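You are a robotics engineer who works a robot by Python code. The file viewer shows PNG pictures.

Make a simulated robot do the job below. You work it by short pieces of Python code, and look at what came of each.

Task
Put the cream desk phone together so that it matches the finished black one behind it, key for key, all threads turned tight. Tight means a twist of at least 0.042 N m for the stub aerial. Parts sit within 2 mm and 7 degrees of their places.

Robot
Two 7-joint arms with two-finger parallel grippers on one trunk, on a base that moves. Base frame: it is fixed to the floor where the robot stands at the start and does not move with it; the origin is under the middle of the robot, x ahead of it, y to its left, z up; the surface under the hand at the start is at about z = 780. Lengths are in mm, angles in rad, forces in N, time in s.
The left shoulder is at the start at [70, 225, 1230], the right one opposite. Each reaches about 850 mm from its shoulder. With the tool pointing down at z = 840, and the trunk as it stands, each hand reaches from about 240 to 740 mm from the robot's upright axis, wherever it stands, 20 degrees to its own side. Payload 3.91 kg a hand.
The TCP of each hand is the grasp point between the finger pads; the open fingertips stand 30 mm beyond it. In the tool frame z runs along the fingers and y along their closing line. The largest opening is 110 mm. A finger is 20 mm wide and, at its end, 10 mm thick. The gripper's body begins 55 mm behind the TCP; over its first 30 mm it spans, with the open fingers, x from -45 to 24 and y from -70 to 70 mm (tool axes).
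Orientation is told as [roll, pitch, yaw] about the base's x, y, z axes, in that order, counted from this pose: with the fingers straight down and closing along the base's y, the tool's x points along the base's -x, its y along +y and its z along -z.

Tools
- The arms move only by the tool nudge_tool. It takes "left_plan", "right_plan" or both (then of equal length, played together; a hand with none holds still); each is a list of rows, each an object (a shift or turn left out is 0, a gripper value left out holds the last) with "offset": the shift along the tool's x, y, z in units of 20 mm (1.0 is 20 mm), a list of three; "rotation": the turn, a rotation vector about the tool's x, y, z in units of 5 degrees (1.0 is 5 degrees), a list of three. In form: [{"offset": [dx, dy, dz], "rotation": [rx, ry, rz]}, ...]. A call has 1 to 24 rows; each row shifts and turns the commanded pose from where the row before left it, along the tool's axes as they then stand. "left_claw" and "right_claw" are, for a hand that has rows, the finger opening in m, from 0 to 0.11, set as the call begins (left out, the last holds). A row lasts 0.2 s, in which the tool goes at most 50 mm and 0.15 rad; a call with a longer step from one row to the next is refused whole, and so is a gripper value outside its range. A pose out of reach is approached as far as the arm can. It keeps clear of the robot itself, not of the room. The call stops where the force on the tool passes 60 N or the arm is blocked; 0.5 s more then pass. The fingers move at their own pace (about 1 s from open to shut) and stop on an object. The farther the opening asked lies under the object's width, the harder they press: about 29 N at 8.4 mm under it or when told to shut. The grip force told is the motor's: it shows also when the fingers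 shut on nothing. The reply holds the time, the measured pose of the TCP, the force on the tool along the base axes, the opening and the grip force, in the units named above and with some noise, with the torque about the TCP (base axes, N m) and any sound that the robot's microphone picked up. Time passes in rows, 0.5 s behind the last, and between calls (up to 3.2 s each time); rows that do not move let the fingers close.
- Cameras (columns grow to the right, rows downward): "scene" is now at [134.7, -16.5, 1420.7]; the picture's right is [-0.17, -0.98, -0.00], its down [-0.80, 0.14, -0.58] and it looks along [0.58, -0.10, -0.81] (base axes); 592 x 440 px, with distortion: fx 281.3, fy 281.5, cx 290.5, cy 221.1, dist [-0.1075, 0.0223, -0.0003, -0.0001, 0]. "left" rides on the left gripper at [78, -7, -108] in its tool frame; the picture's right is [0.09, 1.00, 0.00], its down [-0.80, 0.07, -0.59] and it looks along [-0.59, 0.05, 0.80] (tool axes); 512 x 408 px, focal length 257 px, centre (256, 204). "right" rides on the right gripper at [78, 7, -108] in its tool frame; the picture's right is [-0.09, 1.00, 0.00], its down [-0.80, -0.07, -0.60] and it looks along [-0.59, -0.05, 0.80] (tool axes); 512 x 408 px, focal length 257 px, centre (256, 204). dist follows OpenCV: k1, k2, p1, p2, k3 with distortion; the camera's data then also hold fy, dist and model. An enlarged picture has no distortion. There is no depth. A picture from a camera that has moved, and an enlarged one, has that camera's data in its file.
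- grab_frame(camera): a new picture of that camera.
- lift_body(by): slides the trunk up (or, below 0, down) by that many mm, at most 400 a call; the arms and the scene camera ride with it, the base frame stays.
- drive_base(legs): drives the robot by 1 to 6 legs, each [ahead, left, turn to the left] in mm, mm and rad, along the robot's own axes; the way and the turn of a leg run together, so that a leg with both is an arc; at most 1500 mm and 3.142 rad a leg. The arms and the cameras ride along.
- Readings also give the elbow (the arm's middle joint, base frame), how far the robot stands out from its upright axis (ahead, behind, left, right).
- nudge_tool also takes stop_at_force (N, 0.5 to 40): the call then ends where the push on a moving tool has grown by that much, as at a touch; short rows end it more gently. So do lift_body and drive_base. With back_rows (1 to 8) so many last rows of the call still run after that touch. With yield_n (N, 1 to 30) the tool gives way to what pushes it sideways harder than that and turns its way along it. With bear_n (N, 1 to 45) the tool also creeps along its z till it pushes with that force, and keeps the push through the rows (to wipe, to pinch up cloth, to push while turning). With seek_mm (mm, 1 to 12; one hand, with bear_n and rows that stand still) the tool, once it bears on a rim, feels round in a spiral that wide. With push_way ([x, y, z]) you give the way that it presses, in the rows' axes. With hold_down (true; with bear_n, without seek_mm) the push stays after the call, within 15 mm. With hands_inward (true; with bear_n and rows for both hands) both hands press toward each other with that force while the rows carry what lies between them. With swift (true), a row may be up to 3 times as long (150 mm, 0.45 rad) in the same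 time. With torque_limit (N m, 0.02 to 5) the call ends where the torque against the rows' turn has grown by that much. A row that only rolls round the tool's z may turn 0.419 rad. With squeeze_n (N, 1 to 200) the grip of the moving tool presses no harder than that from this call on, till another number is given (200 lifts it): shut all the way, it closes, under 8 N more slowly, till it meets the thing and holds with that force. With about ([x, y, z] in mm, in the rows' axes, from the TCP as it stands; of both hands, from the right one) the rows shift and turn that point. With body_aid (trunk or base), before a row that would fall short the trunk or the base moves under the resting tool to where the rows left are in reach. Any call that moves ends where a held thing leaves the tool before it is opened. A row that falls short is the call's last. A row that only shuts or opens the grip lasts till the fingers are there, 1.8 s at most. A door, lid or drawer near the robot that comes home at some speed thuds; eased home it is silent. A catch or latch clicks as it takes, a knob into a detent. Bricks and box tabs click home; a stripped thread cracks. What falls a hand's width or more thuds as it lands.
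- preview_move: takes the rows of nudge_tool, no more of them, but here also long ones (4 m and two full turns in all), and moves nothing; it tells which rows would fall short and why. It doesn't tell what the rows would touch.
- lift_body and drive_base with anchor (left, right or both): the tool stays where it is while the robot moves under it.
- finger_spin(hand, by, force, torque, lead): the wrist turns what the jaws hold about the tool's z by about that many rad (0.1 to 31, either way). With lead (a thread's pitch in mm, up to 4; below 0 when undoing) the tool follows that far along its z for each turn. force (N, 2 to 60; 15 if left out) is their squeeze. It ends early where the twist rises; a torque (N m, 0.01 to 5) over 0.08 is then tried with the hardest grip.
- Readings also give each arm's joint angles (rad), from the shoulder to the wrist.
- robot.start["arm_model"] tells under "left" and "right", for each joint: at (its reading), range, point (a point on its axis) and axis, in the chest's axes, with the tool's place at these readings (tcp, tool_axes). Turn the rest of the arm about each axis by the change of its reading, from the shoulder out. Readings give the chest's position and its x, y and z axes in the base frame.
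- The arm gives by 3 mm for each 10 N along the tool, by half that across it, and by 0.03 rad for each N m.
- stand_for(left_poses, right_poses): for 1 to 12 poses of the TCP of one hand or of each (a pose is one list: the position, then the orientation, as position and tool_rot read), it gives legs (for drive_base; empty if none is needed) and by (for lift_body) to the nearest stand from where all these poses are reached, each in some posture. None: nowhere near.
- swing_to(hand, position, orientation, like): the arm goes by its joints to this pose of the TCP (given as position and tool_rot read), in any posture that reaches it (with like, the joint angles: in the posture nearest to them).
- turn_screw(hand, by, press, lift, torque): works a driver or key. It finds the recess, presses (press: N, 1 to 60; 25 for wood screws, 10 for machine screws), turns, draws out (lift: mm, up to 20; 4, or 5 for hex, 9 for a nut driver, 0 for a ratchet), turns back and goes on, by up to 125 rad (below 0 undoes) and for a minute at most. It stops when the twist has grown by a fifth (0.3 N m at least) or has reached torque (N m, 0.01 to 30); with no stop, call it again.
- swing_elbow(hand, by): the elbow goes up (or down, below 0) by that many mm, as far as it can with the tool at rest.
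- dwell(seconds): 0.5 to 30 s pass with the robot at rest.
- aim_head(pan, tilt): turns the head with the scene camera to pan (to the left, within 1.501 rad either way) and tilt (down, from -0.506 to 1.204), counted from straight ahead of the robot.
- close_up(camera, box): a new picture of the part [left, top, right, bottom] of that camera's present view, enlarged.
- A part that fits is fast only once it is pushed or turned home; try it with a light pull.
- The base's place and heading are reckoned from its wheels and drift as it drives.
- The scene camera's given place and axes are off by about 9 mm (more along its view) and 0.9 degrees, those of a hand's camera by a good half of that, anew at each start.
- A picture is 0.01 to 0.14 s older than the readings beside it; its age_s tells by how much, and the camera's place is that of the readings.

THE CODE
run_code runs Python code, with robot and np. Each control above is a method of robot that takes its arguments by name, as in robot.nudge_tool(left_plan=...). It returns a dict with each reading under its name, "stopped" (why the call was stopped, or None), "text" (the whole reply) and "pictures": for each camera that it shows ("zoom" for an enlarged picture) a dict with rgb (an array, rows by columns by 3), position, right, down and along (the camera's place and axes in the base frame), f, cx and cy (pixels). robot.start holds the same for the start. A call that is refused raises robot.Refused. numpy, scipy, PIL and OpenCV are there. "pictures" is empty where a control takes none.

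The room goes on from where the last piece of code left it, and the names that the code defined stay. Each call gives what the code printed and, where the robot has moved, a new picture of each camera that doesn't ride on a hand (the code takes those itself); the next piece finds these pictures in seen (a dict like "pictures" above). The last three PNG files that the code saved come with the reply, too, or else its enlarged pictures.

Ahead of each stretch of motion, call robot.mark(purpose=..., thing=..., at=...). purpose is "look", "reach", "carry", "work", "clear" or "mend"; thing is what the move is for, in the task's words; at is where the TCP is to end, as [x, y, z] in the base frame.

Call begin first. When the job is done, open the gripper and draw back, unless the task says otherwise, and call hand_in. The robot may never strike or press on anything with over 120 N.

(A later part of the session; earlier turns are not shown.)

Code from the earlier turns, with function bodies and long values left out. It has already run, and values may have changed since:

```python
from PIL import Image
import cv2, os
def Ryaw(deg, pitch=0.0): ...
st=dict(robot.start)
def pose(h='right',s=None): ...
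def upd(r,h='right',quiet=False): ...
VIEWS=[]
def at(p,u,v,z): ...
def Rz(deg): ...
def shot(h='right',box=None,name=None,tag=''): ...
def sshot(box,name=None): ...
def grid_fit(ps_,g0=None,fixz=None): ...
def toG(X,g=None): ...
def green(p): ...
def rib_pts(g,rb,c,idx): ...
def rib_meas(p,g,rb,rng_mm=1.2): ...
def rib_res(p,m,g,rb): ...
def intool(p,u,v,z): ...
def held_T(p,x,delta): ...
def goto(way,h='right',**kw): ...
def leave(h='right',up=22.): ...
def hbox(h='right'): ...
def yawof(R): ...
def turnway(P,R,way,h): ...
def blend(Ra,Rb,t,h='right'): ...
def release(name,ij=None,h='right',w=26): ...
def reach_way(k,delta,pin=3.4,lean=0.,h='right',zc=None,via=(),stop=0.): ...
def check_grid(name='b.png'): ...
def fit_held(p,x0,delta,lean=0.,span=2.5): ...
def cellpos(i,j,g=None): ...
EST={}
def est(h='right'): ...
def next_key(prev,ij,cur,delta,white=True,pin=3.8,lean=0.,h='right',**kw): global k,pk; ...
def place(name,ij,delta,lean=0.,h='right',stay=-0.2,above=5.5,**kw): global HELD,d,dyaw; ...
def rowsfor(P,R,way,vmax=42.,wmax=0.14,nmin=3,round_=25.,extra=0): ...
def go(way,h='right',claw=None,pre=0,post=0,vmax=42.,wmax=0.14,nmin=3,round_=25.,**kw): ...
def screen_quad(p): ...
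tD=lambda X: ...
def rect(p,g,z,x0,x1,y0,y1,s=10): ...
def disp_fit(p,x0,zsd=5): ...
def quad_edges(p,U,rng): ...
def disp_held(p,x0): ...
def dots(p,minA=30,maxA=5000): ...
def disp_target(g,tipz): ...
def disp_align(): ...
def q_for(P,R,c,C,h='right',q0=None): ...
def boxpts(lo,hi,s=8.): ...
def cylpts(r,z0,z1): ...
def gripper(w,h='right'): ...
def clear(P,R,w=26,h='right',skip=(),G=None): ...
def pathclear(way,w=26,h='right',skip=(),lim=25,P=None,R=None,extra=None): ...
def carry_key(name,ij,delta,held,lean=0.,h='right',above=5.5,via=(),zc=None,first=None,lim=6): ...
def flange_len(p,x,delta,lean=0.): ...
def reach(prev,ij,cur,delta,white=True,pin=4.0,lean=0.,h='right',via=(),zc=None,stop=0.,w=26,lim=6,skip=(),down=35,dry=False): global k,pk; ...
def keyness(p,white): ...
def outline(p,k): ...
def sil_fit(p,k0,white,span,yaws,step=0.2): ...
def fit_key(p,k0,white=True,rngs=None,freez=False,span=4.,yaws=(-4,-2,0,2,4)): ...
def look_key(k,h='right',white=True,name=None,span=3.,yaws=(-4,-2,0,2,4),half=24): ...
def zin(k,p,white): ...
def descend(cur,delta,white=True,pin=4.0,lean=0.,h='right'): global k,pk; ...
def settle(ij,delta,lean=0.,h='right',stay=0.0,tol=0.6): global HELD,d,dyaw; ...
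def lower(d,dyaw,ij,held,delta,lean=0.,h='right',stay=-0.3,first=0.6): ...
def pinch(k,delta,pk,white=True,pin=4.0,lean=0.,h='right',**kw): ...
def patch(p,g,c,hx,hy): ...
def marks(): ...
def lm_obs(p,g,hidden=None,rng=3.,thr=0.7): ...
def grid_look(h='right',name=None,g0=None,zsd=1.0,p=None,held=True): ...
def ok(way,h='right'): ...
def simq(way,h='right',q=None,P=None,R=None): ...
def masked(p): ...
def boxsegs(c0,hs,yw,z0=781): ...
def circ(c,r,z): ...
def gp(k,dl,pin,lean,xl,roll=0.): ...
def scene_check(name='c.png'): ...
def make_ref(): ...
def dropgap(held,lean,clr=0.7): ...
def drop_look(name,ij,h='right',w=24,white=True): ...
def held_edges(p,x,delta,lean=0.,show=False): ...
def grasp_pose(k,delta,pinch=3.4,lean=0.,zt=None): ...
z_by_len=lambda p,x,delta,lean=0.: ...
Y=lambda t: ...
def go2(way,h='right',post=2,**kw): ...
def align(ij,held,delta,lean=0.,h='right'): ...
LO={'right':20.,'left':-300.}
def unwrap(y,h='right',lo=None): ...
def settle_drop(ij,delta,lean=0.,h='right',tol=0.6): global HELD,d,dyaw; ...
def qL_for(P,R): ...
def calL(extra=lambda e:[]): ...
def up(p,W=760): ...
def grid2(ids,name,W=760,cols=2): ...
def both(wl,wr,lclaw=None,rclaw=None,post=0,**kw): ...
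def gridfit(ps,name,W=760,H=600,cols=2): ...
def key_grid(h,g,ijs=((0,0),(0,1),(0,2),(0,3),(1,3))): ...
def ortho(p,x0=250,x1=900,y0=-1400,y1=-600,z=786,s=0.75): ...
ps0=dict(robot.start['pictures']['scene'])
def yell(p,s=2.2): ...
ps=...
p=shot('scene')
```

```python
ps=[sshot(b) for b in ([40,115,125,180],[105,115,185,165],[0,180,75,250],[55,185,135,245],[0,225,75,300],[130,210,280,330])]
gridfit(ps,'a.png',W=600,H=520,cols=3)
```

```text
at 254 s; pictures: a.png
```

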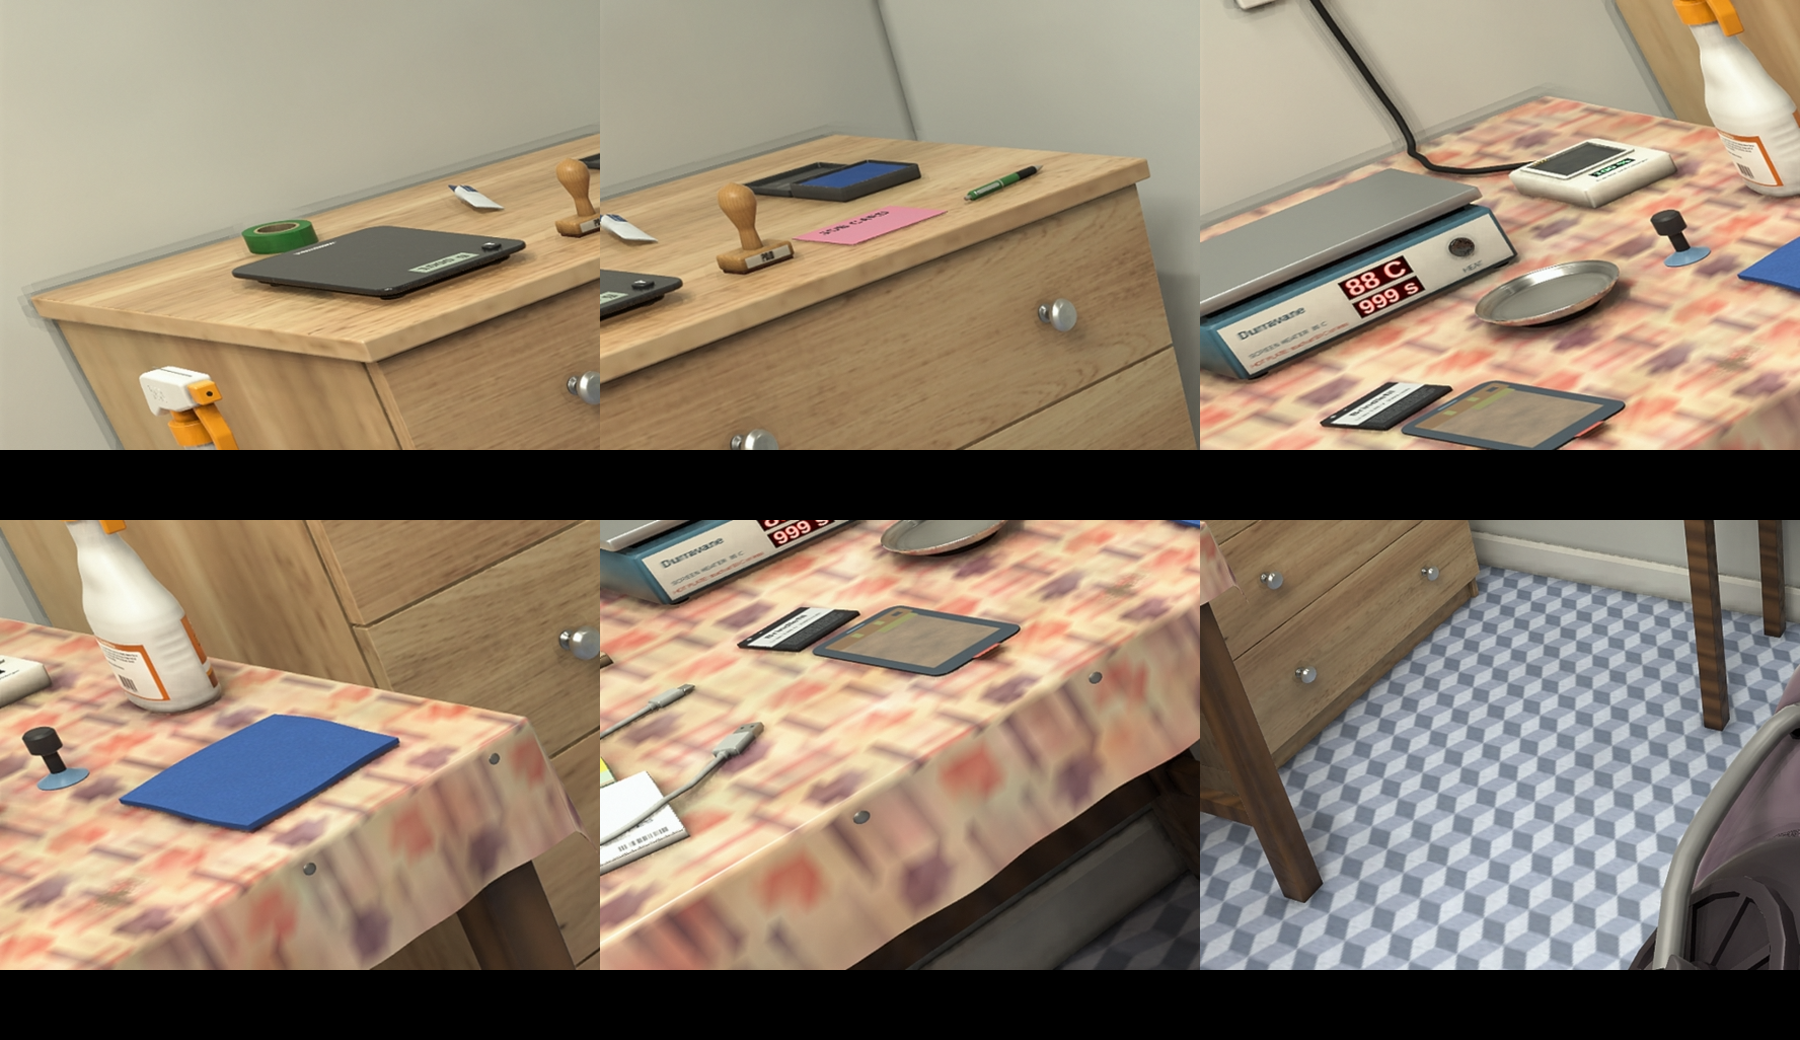

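```python
h='right'; LO['right']=20.; P,R=pose(h)
wr=[(np.array([760,-270,985.]),None),(np.array([765,-165,1000.]),Ryaw(86))]
c_=pathclear(wr,75,h,lim=70); good=ok(wr,h) and min(c_.values())>25; simq(wr,h)
if good:
    robot.mark(purpose='look',thing='key 6',at=wr[-1][0].tolist()); goto(wr,h)
    pr=shot('right',tag='Rblack'); pz=shot('right',box=[140,60,320,204]); gridfit([pr,pz],'a.png')
```

```text
clearance {'wall': 54, 'blackhs': 55, 'blackaer': 43}
   joint margins [1.11 0.39 0.41 0.69 0.11 1.41 1.82] end [ 1.81 -0.01 -2.16  0.72 -1.35  0.6   1.13]
t 255.2 right [765.4, -163.8, 1000.3] [ 0.   -0.11 86.34] w 74.7 grip 0.0 F [0.2, -0.4, -0.8] q [ 1.85  0.01 -2.19  0.79 -1.31  0.62  1.18] STOP: None
    ["right joints allow a turn about the tool's z of: [1.92, -4.538]"]
   err [0.4 1.2 0.3]
at 255 s; pictures: scene, a.png
```

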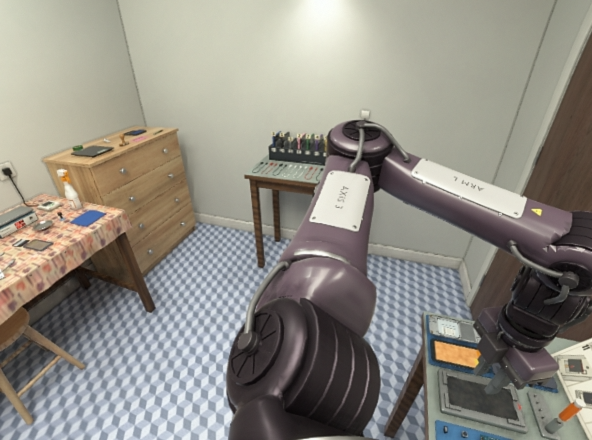

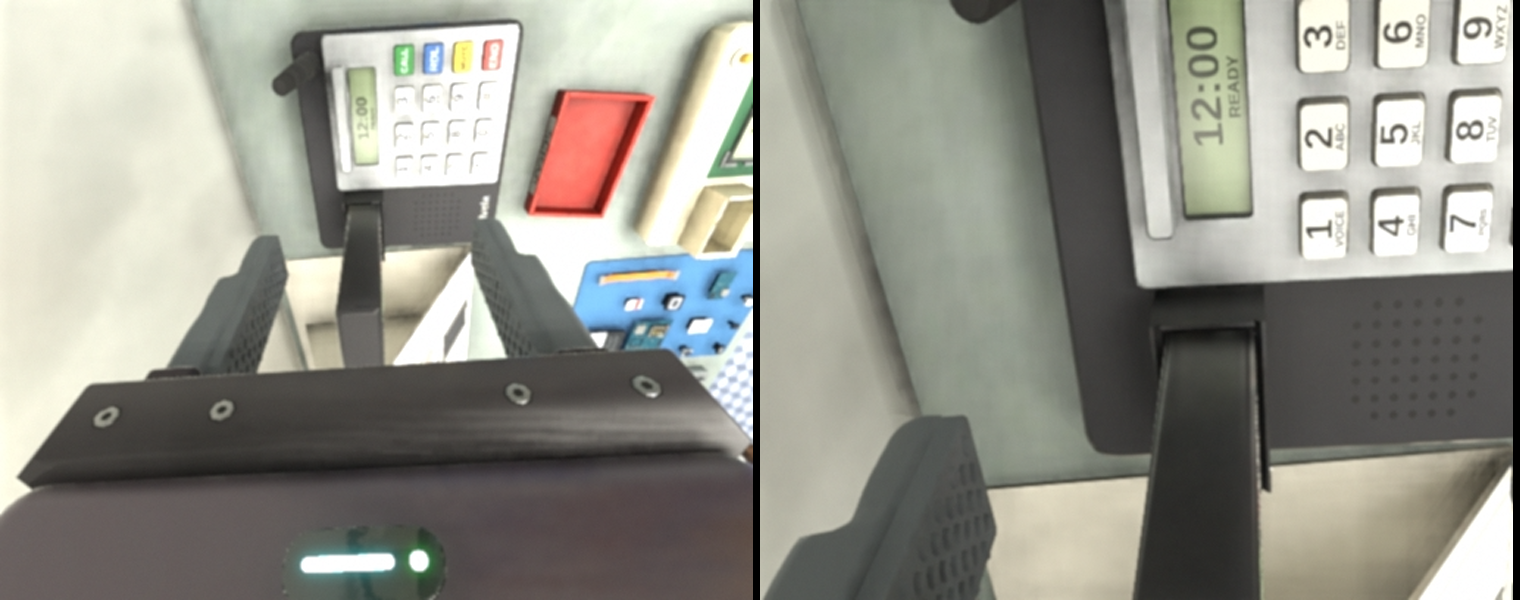

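```python
ps=[shot('right',box=b) for b in ([345,55,455,150],[420,10,512,180],[180,155,330,260],[380,160,512,265])]; gridfit(ps,'a.png')
```

```text
at 255 s; pictures: a.png
```

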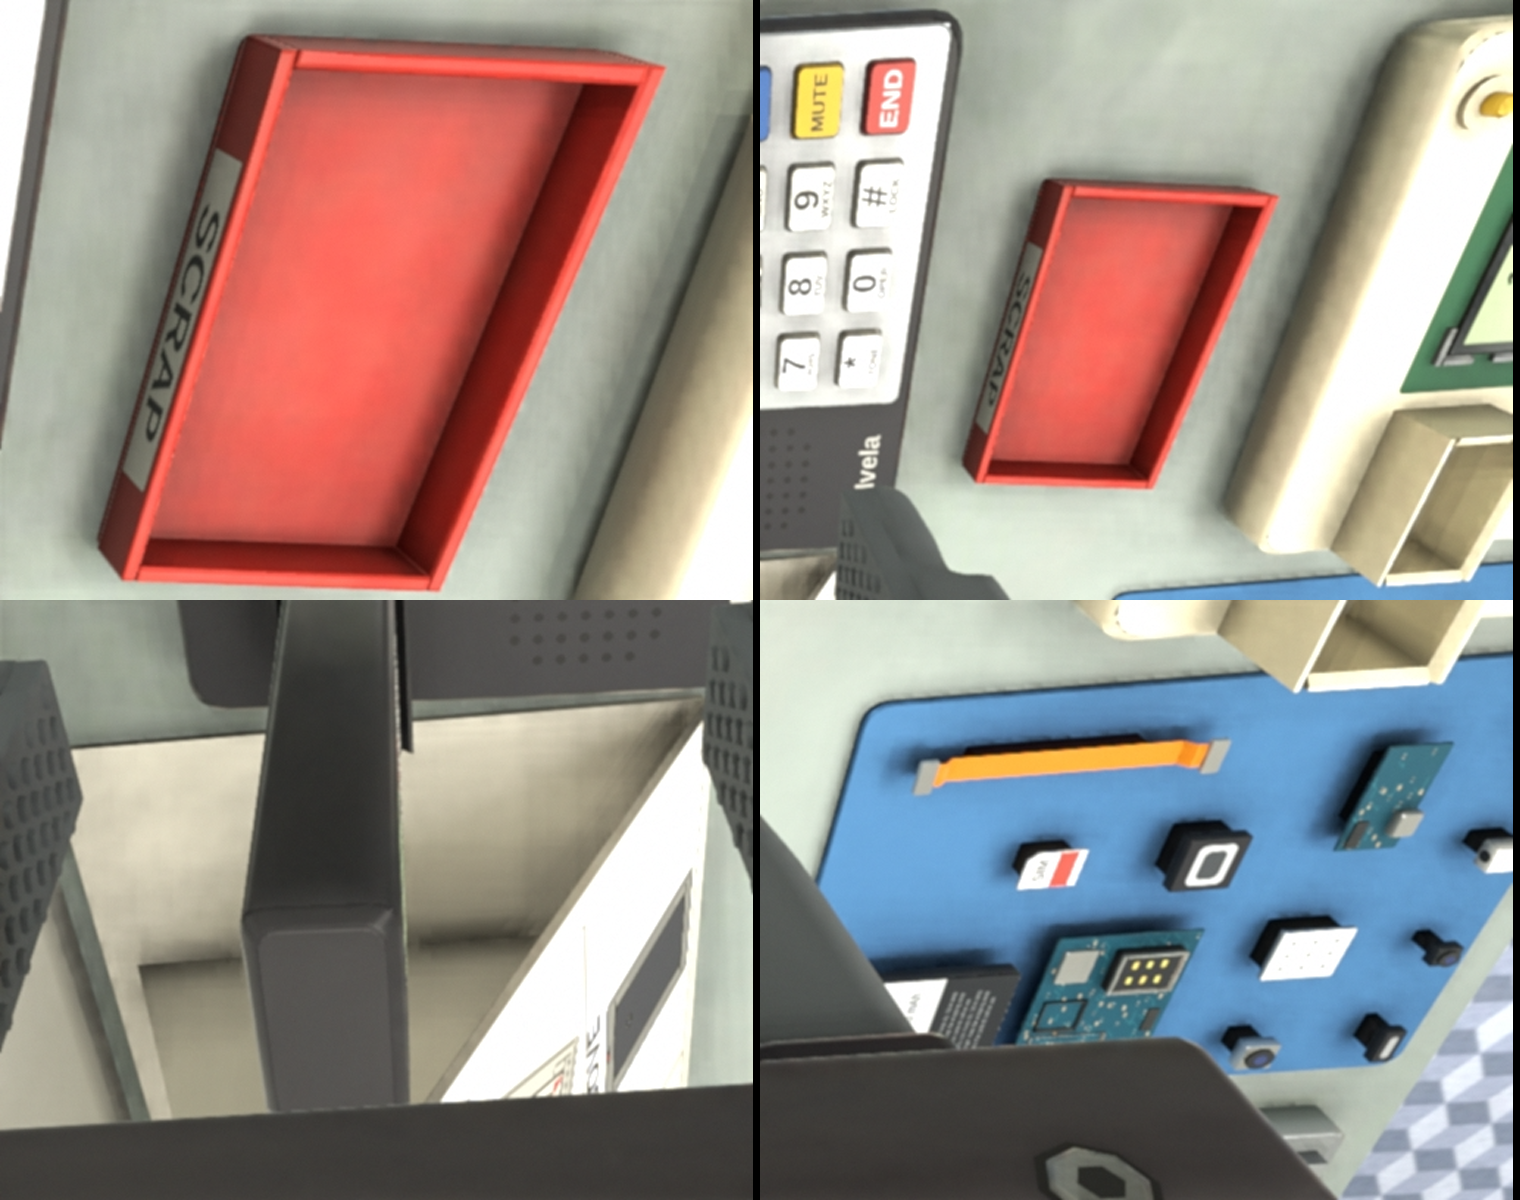

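```python
pr=[p for p in VIEWS if p['tag']=='Rblack'][-1]
print('prop foot',at(ps[2],140/1.47,(965-600)/1.47,783),at(ps[2],530/1.47,(938-600)/1.47,783),'plate edge',at(ps[2],80/1.47,(745-600)/1.47,783),at(ps[2],700/1.47,(690-600)/1.47,783))
Rl=Ryaw(84,-24); print(Rl[:,2]); wr=[(np.array([778,-150,1065.]),Rl)]
c_=pathclear(wr,75,h,lim=70); good=ok(wr,h) and min(c_.values())>22; simq(wr,h)
if good:
    robot.mark(purpose='look',thing='key 6',at=wr[-1][0].tolist()); goto(wr,h)
    pr=shot('right',tag='Rposter'); pz=shot('right',box=[170,110,310,222]); gridfit([pr,pz],'a.png')
```

```text
prop foot [873.902  24.74  783.   ] [745.89   32.519 783.   ] plate edge [869.138 -59.735 783.   ] [691.264 -50.982 783.   ]
[ 0.043  0.405 -0.914]
   clearance {'wall': 43, 'blackhs': 51, 'blackaer': 53}
   joint margins [1.08 0.42 0.39 0.74 0.17 1.38 1.7 ] end [ 1.88  0.37 -1.9   1.1  -1.09  0.5   1.31]
t 256.8 right [778.1, -150.4, 1066.6] [ -0.06 -24.01  83.59] w 74.7 grip 0.0 F [-0.1, -0.1, -0.1] q [ 1.88  0.39 -1.86  1.13 -1.1   0.47  1.32] STOP: None
    ["right joints allow a turn about the tool's z of: [1.92, -4.887]"]
   err [ 0.1 -0.4  1.6]
at 257 s; pictures: scene, a.png
```

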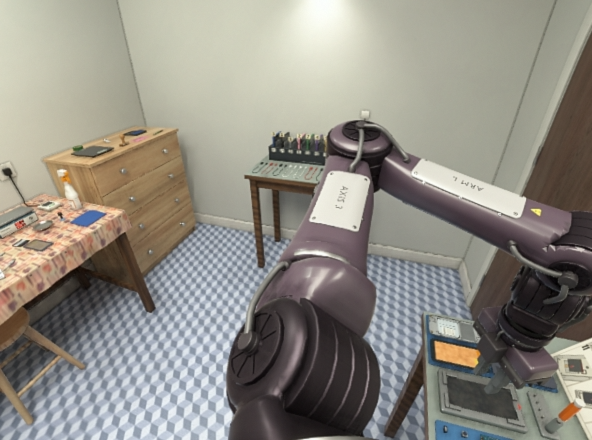

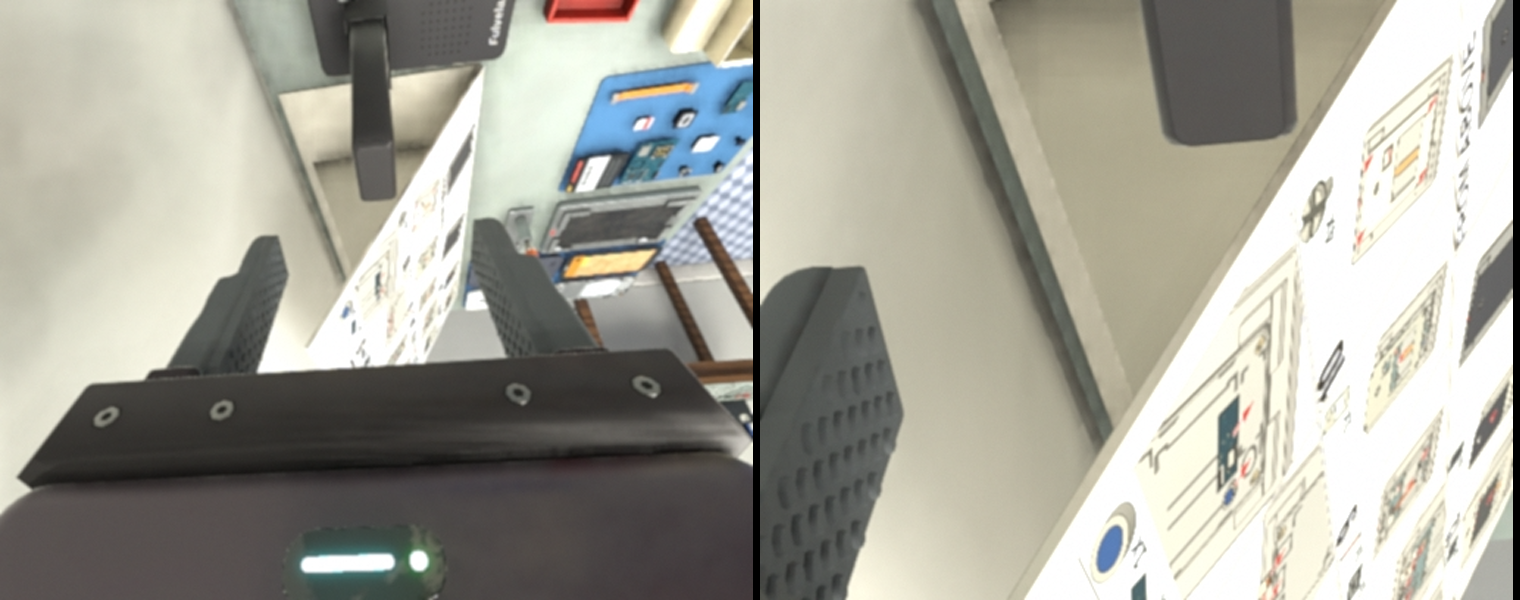

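```python
import linecache,time
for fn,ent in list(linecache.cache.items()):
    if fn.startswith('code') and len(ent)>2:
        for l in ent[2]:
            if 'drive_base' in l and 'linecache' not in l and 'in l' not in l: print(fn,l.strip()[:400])
pH=[p for p in VIEWS if p['hand']=='scene' and p['f']<300][-1]
for n,u,v in(('table leg',150,310),('stool leg',84,367),('stool leg2',30,422),('chest',196,230)): print(n,at(pH,u,v,0).round())
print('cloth corner',at(pH,124,210,760).round(),at(pH,0,283,760).round())
for u,v in((1130,805),(1185,843),(487,890)): print('leg',at(ps0,u/2.5,v/2.5,0).round())
pR=[p for p in VIEWS if p['hand']=='scene' and p['f']<300][-2]
print('wing edge',at(pR,365,315,781).round(),at(pR,590,390,781).round(),'bin',at(pR,527,405,0).round())
```

```text
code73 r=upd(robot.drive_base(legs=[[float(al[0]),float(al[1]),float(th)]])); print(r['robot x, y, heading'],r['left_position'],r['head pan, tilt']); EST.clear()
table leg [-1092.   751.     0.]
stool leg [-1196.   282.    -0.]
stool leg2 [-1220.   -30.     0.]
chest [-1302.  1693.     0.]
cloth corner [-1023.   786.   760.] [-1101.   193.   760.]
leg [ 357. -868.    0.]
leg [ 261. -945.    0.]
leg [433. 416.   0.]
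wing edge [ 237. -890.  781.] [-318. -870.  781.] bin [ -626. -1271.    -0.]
at 257 s; pictures: none, as the robot has not moved
```

```python
def leg_to(x,y,hd):
    x0,y0,h0=st['robot x, y, heading']; th=hd-h0; al=Rz(-np.degrees(h0+th/2))[:2,:2]@[x-x0,y-y0]/np.sinc(th/2/np.pi); return [float(al[0]),float(al[1]),float(th)]
leg=leg_to(-300,-470,-1.0); print(leg)
robot.mark(purpose='look',thing='key 6',at=[-10.,-1060.,1066.])
r=upd(robot.drive_base(legs=[leg])); EST.clear(); print(r['robot x, y, heading'],r['left_position'])
upd(robot.aim_head(pan=0.3,tilt=0.6),'right',quiet=True)
p=shot('scene'); Image.fromarray(cv2.resize(np.asarray(p['rgb']),None,fx=2.2,fy=2.2,interpolation=cv2.INTER_CUBIC)).save('a.png')
pr=shot('right'); pl=shot('left'); gridfit([pl,pr],'b.png')
```

```text
[-384.5875014755055, -333.12769927180165, -1.334]
t 260.6 right [-14.8, -1046.9, 1065.1] [ -0.06 -23.95   7.1 ] w 74.7 grip 0.0 F [-0.3, -0.5, 0.5] q [ 1.88  0.39 -1.86  1.13 -1.1   0.47  1.32] STOP: None
    ['cut short: leg 1']
[-296.7, -458.3, -1.012] [180.2, -629.1, 1003.3]
at 262 s; pictures: scene, a.png, b.png
```

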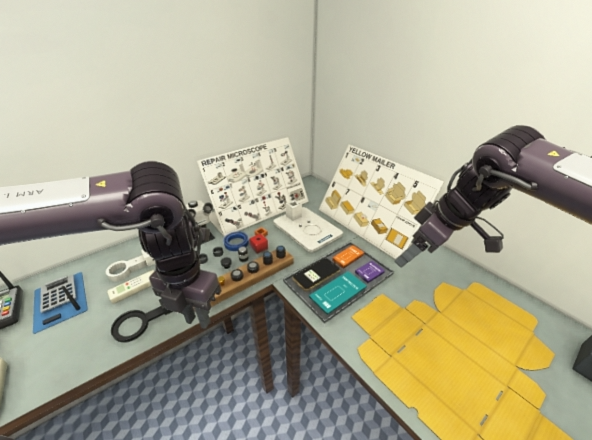

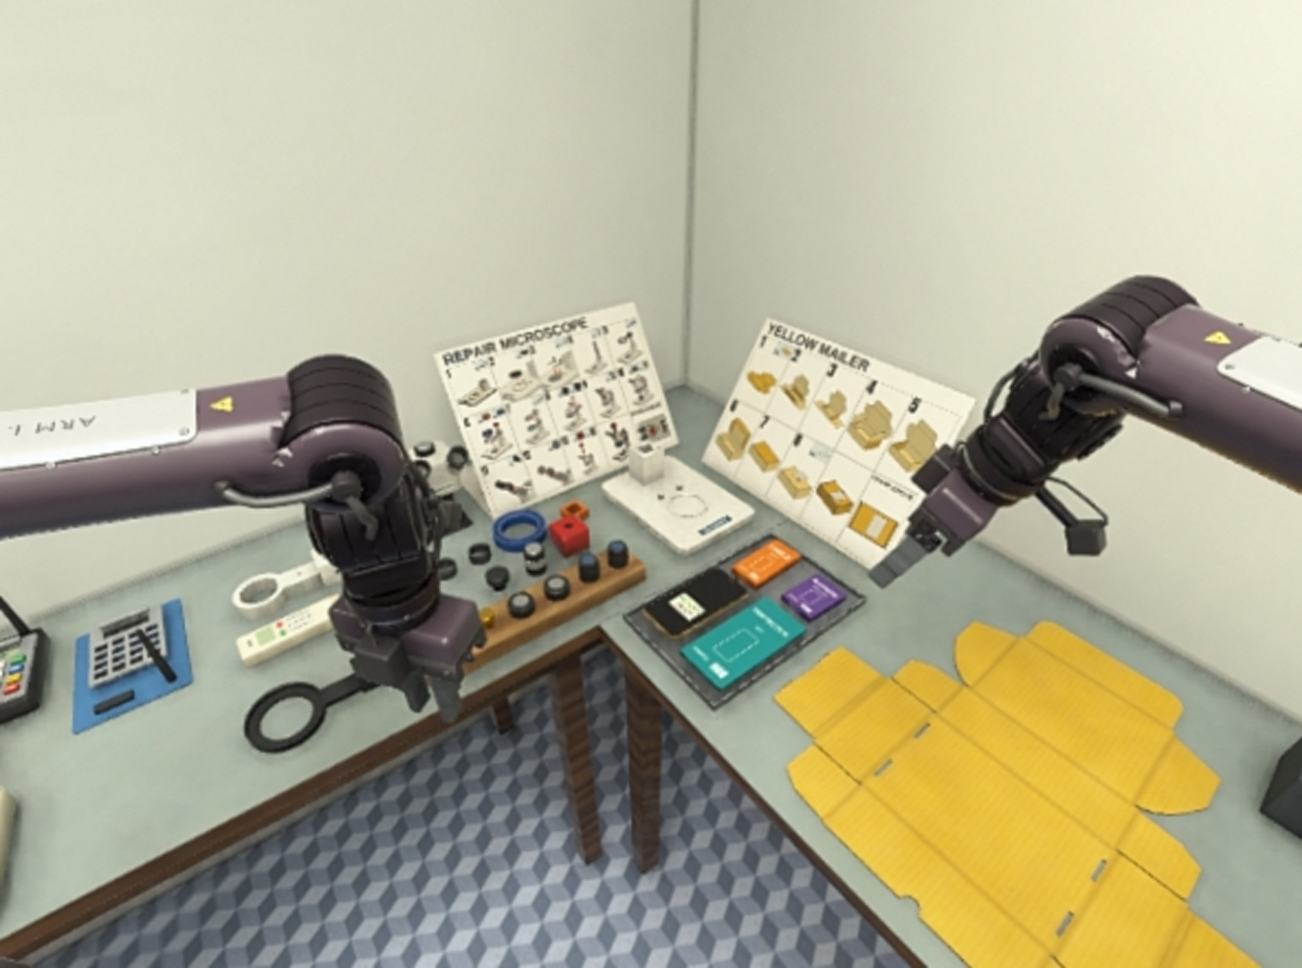

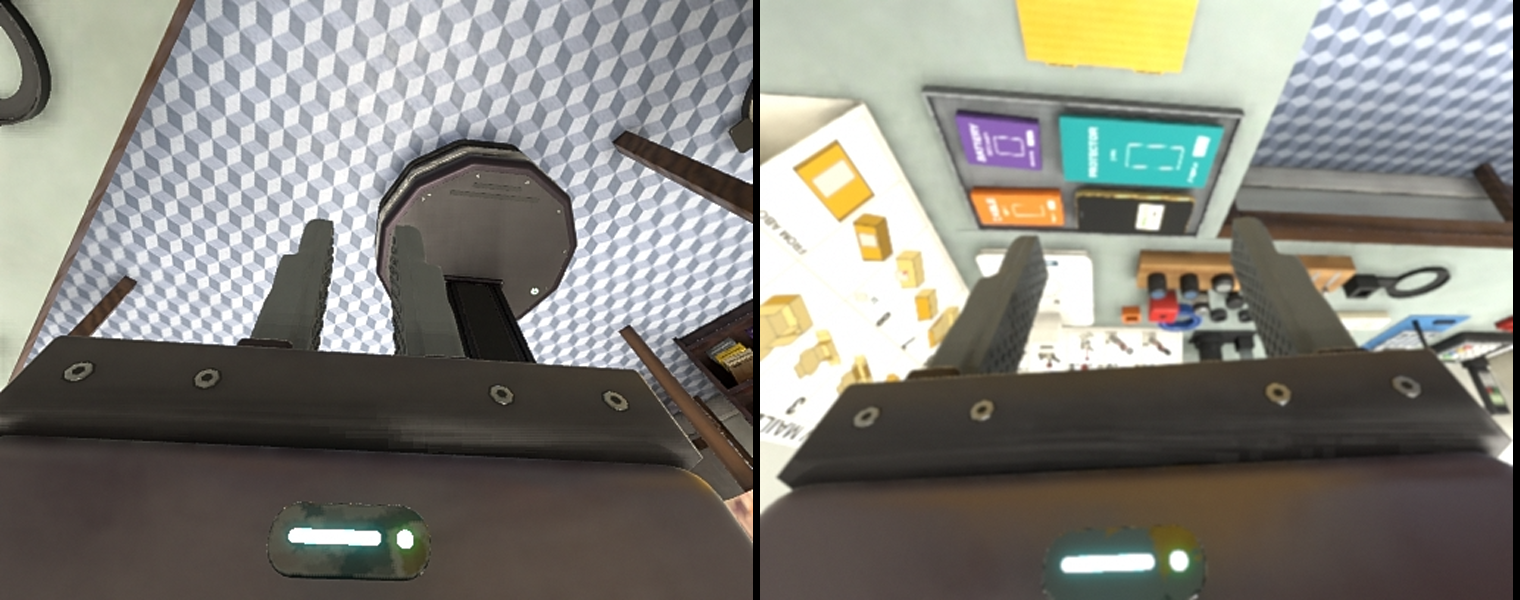

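```python
print(r['text'][-500:]); print(r['stopped'])
ps=[sshot(b) for b in ([280,160,360,220],[200,205,290,275],[250,235,340,300],[90,330,230,440],[210,310,380,440],[20,240,170,350])]
gridfit(ps,'a.png',W=600,H=470,cols=3)
ps=[shot('left',box=b) for b in ([60,0,290,180],[240,60,420,230],[280,0,512,180],[40,130,220,240])]; gridfit(ps,'b.png')
```

```text
0.5]
right_torque: [0.0, 0.0, 0.01]
right_width: 74.7
right_finger_force: 0.0
right_joint angles: [1.876, 0.391, -1.864, 1.133, -1.103, 0.468, 1.318]
right_elbow: [-387.6, -916.0, 1310.0]
trunk travel left (down, up): [-724.0, 216.0]
robot x, y, heading: [-296.7, -458.3, -1.012]
stands out: [703.0, 265.0, 572.0, 397.0]
chest position: [-293.2, -458.6, 1227.7]
chest axes: [[0.5365, -0.8439, -0.0047], [0.8439, 0.5365, -0.0018], [0.0041, -0.003, 1.0]]
head pan, tilt: [1.499, 0.552]
cut short: leg 1
None
at 262 s; pictures: a.png, b.png
```

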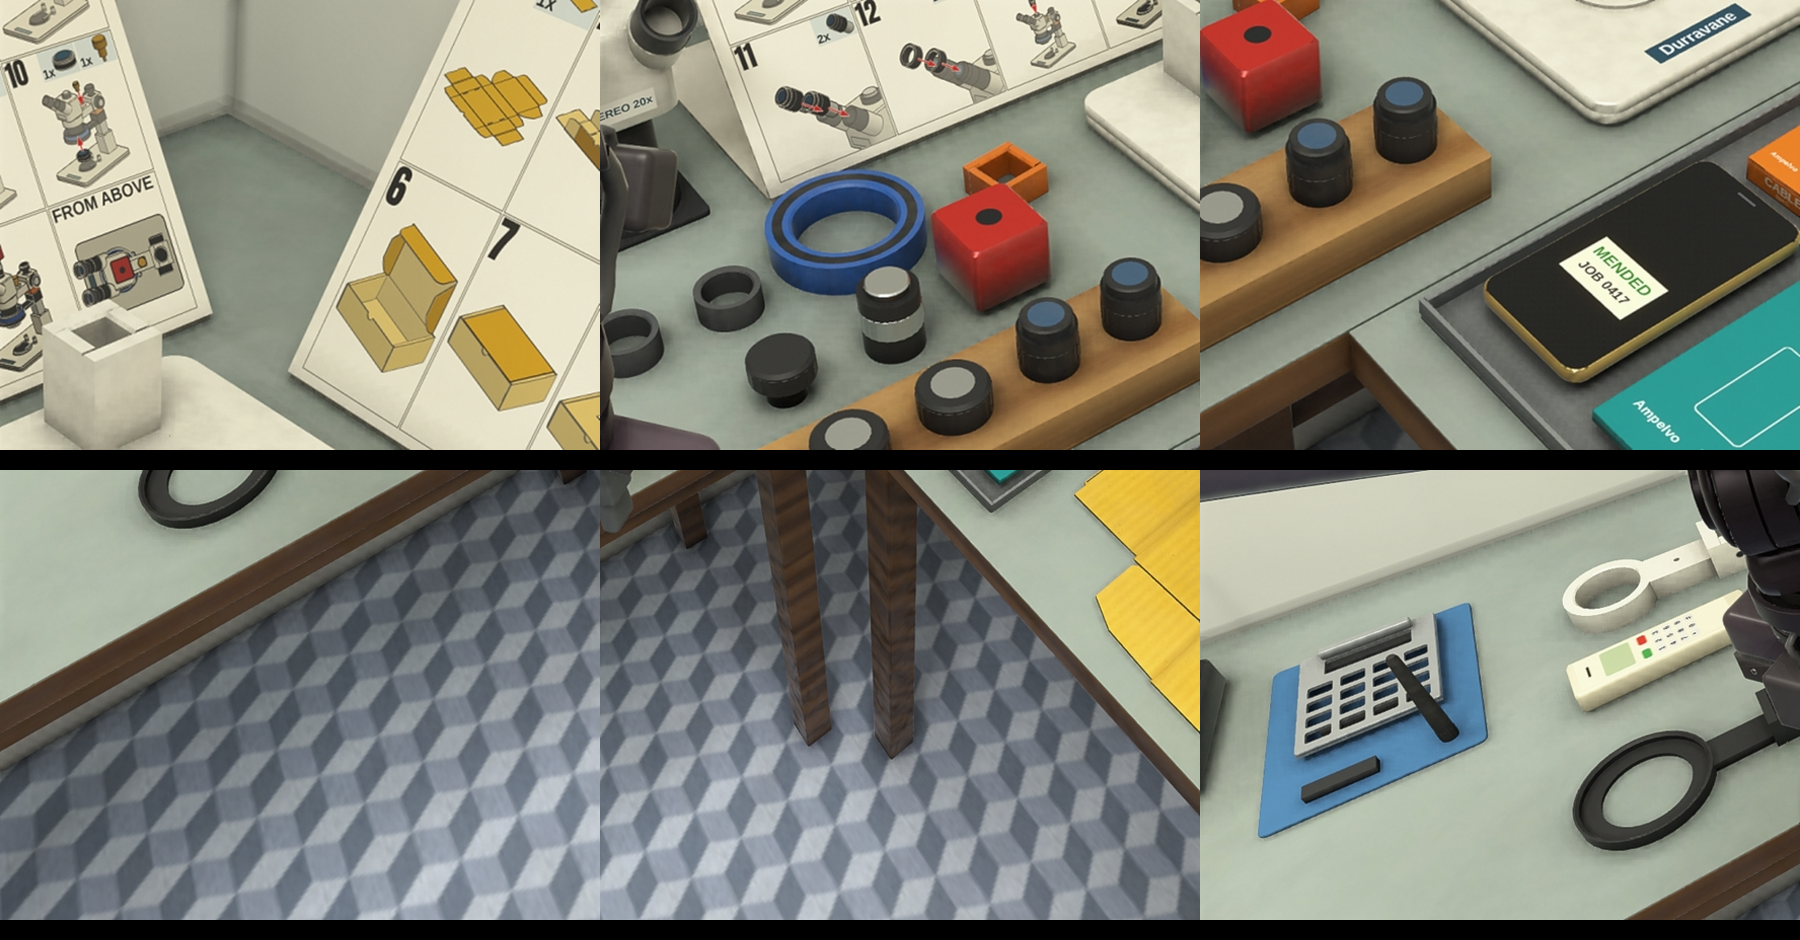

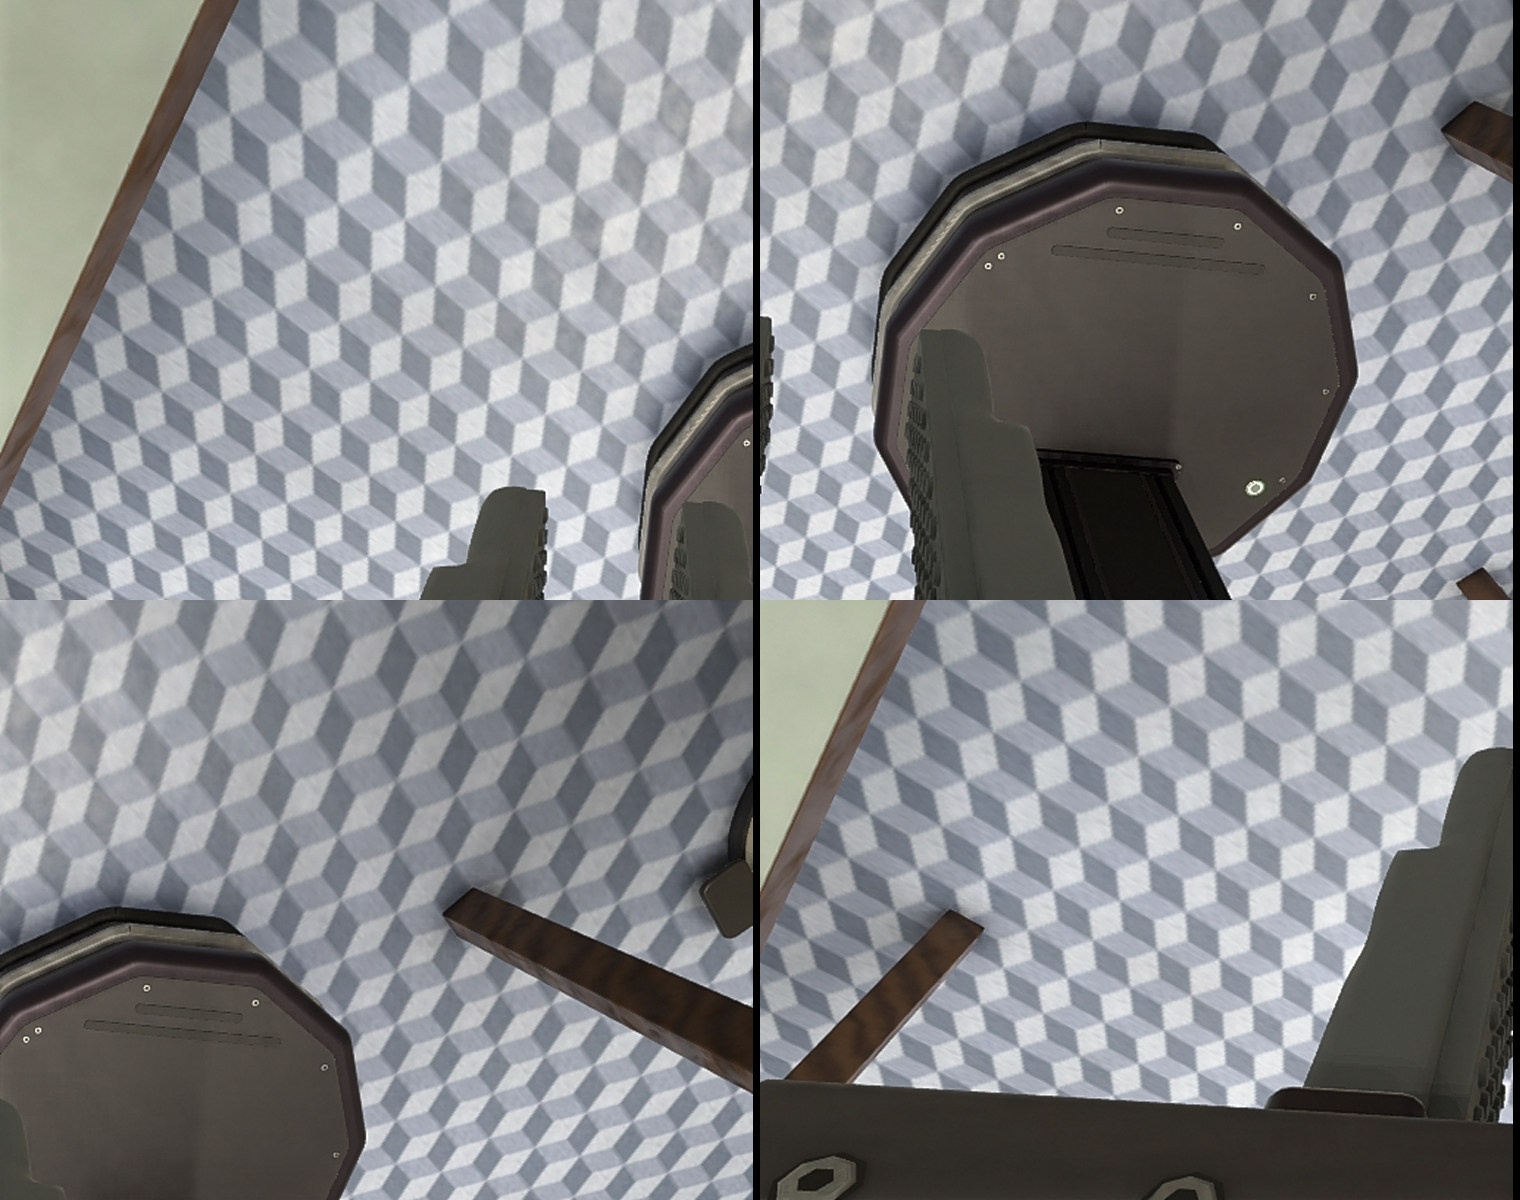

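```python
upd(robot.aim_head(pan=-1.3,tilt=0.6),'right',quiet=True)
p=shot('scene'); Image.fromarray(cv2.resize(np.asarray(p['rgb']),None,fx=2.2,fy=2.2,interpolation=cv2.INTER_CUBIC)).save('a.png')
```

```text
at 264 s; pictures: scene, a.png
```

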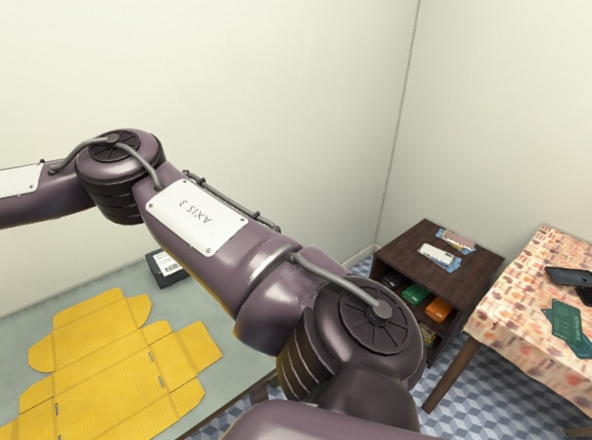

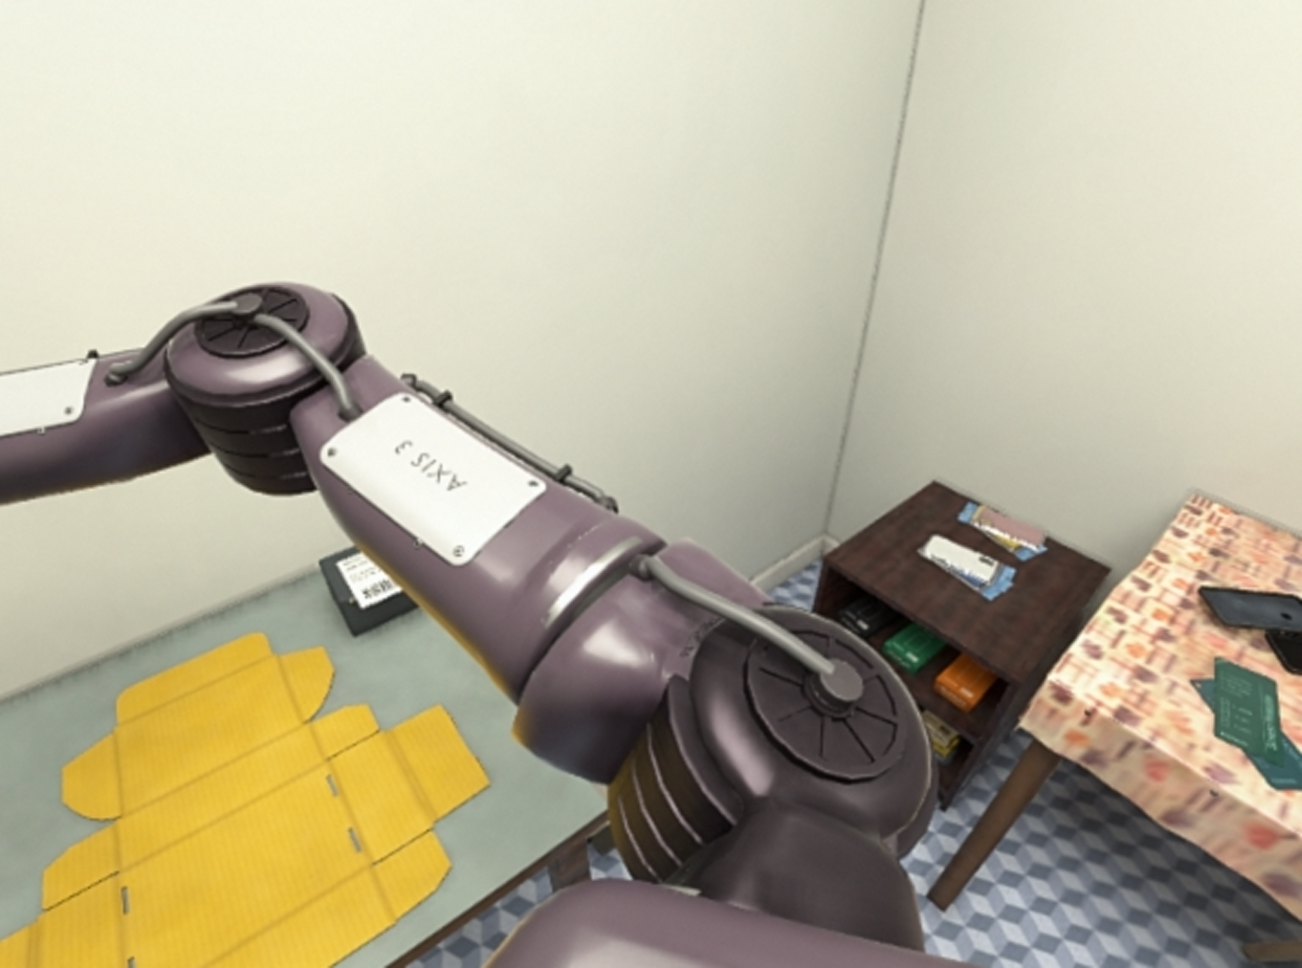

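```python
ps=[sshot(b) for b in ([130,235,240,320],[180,310,290,400],[370,210,510,315],[460,220,592,400])]; gridfit(ps,'b.png')
upd(robot.aim_head(pan=1.35,tilt=0.65),'right',quiet=True)
p=shot('scene'); Image.fromarray(cv2.resize(np.asarray(p['rgb']),None,fx=2.2,fy=2.2,interpolation=cv2.INTER_CUBIC)).save('a.png')
```

```text
at 267 s; pictures: scene, b.png, a.png
```

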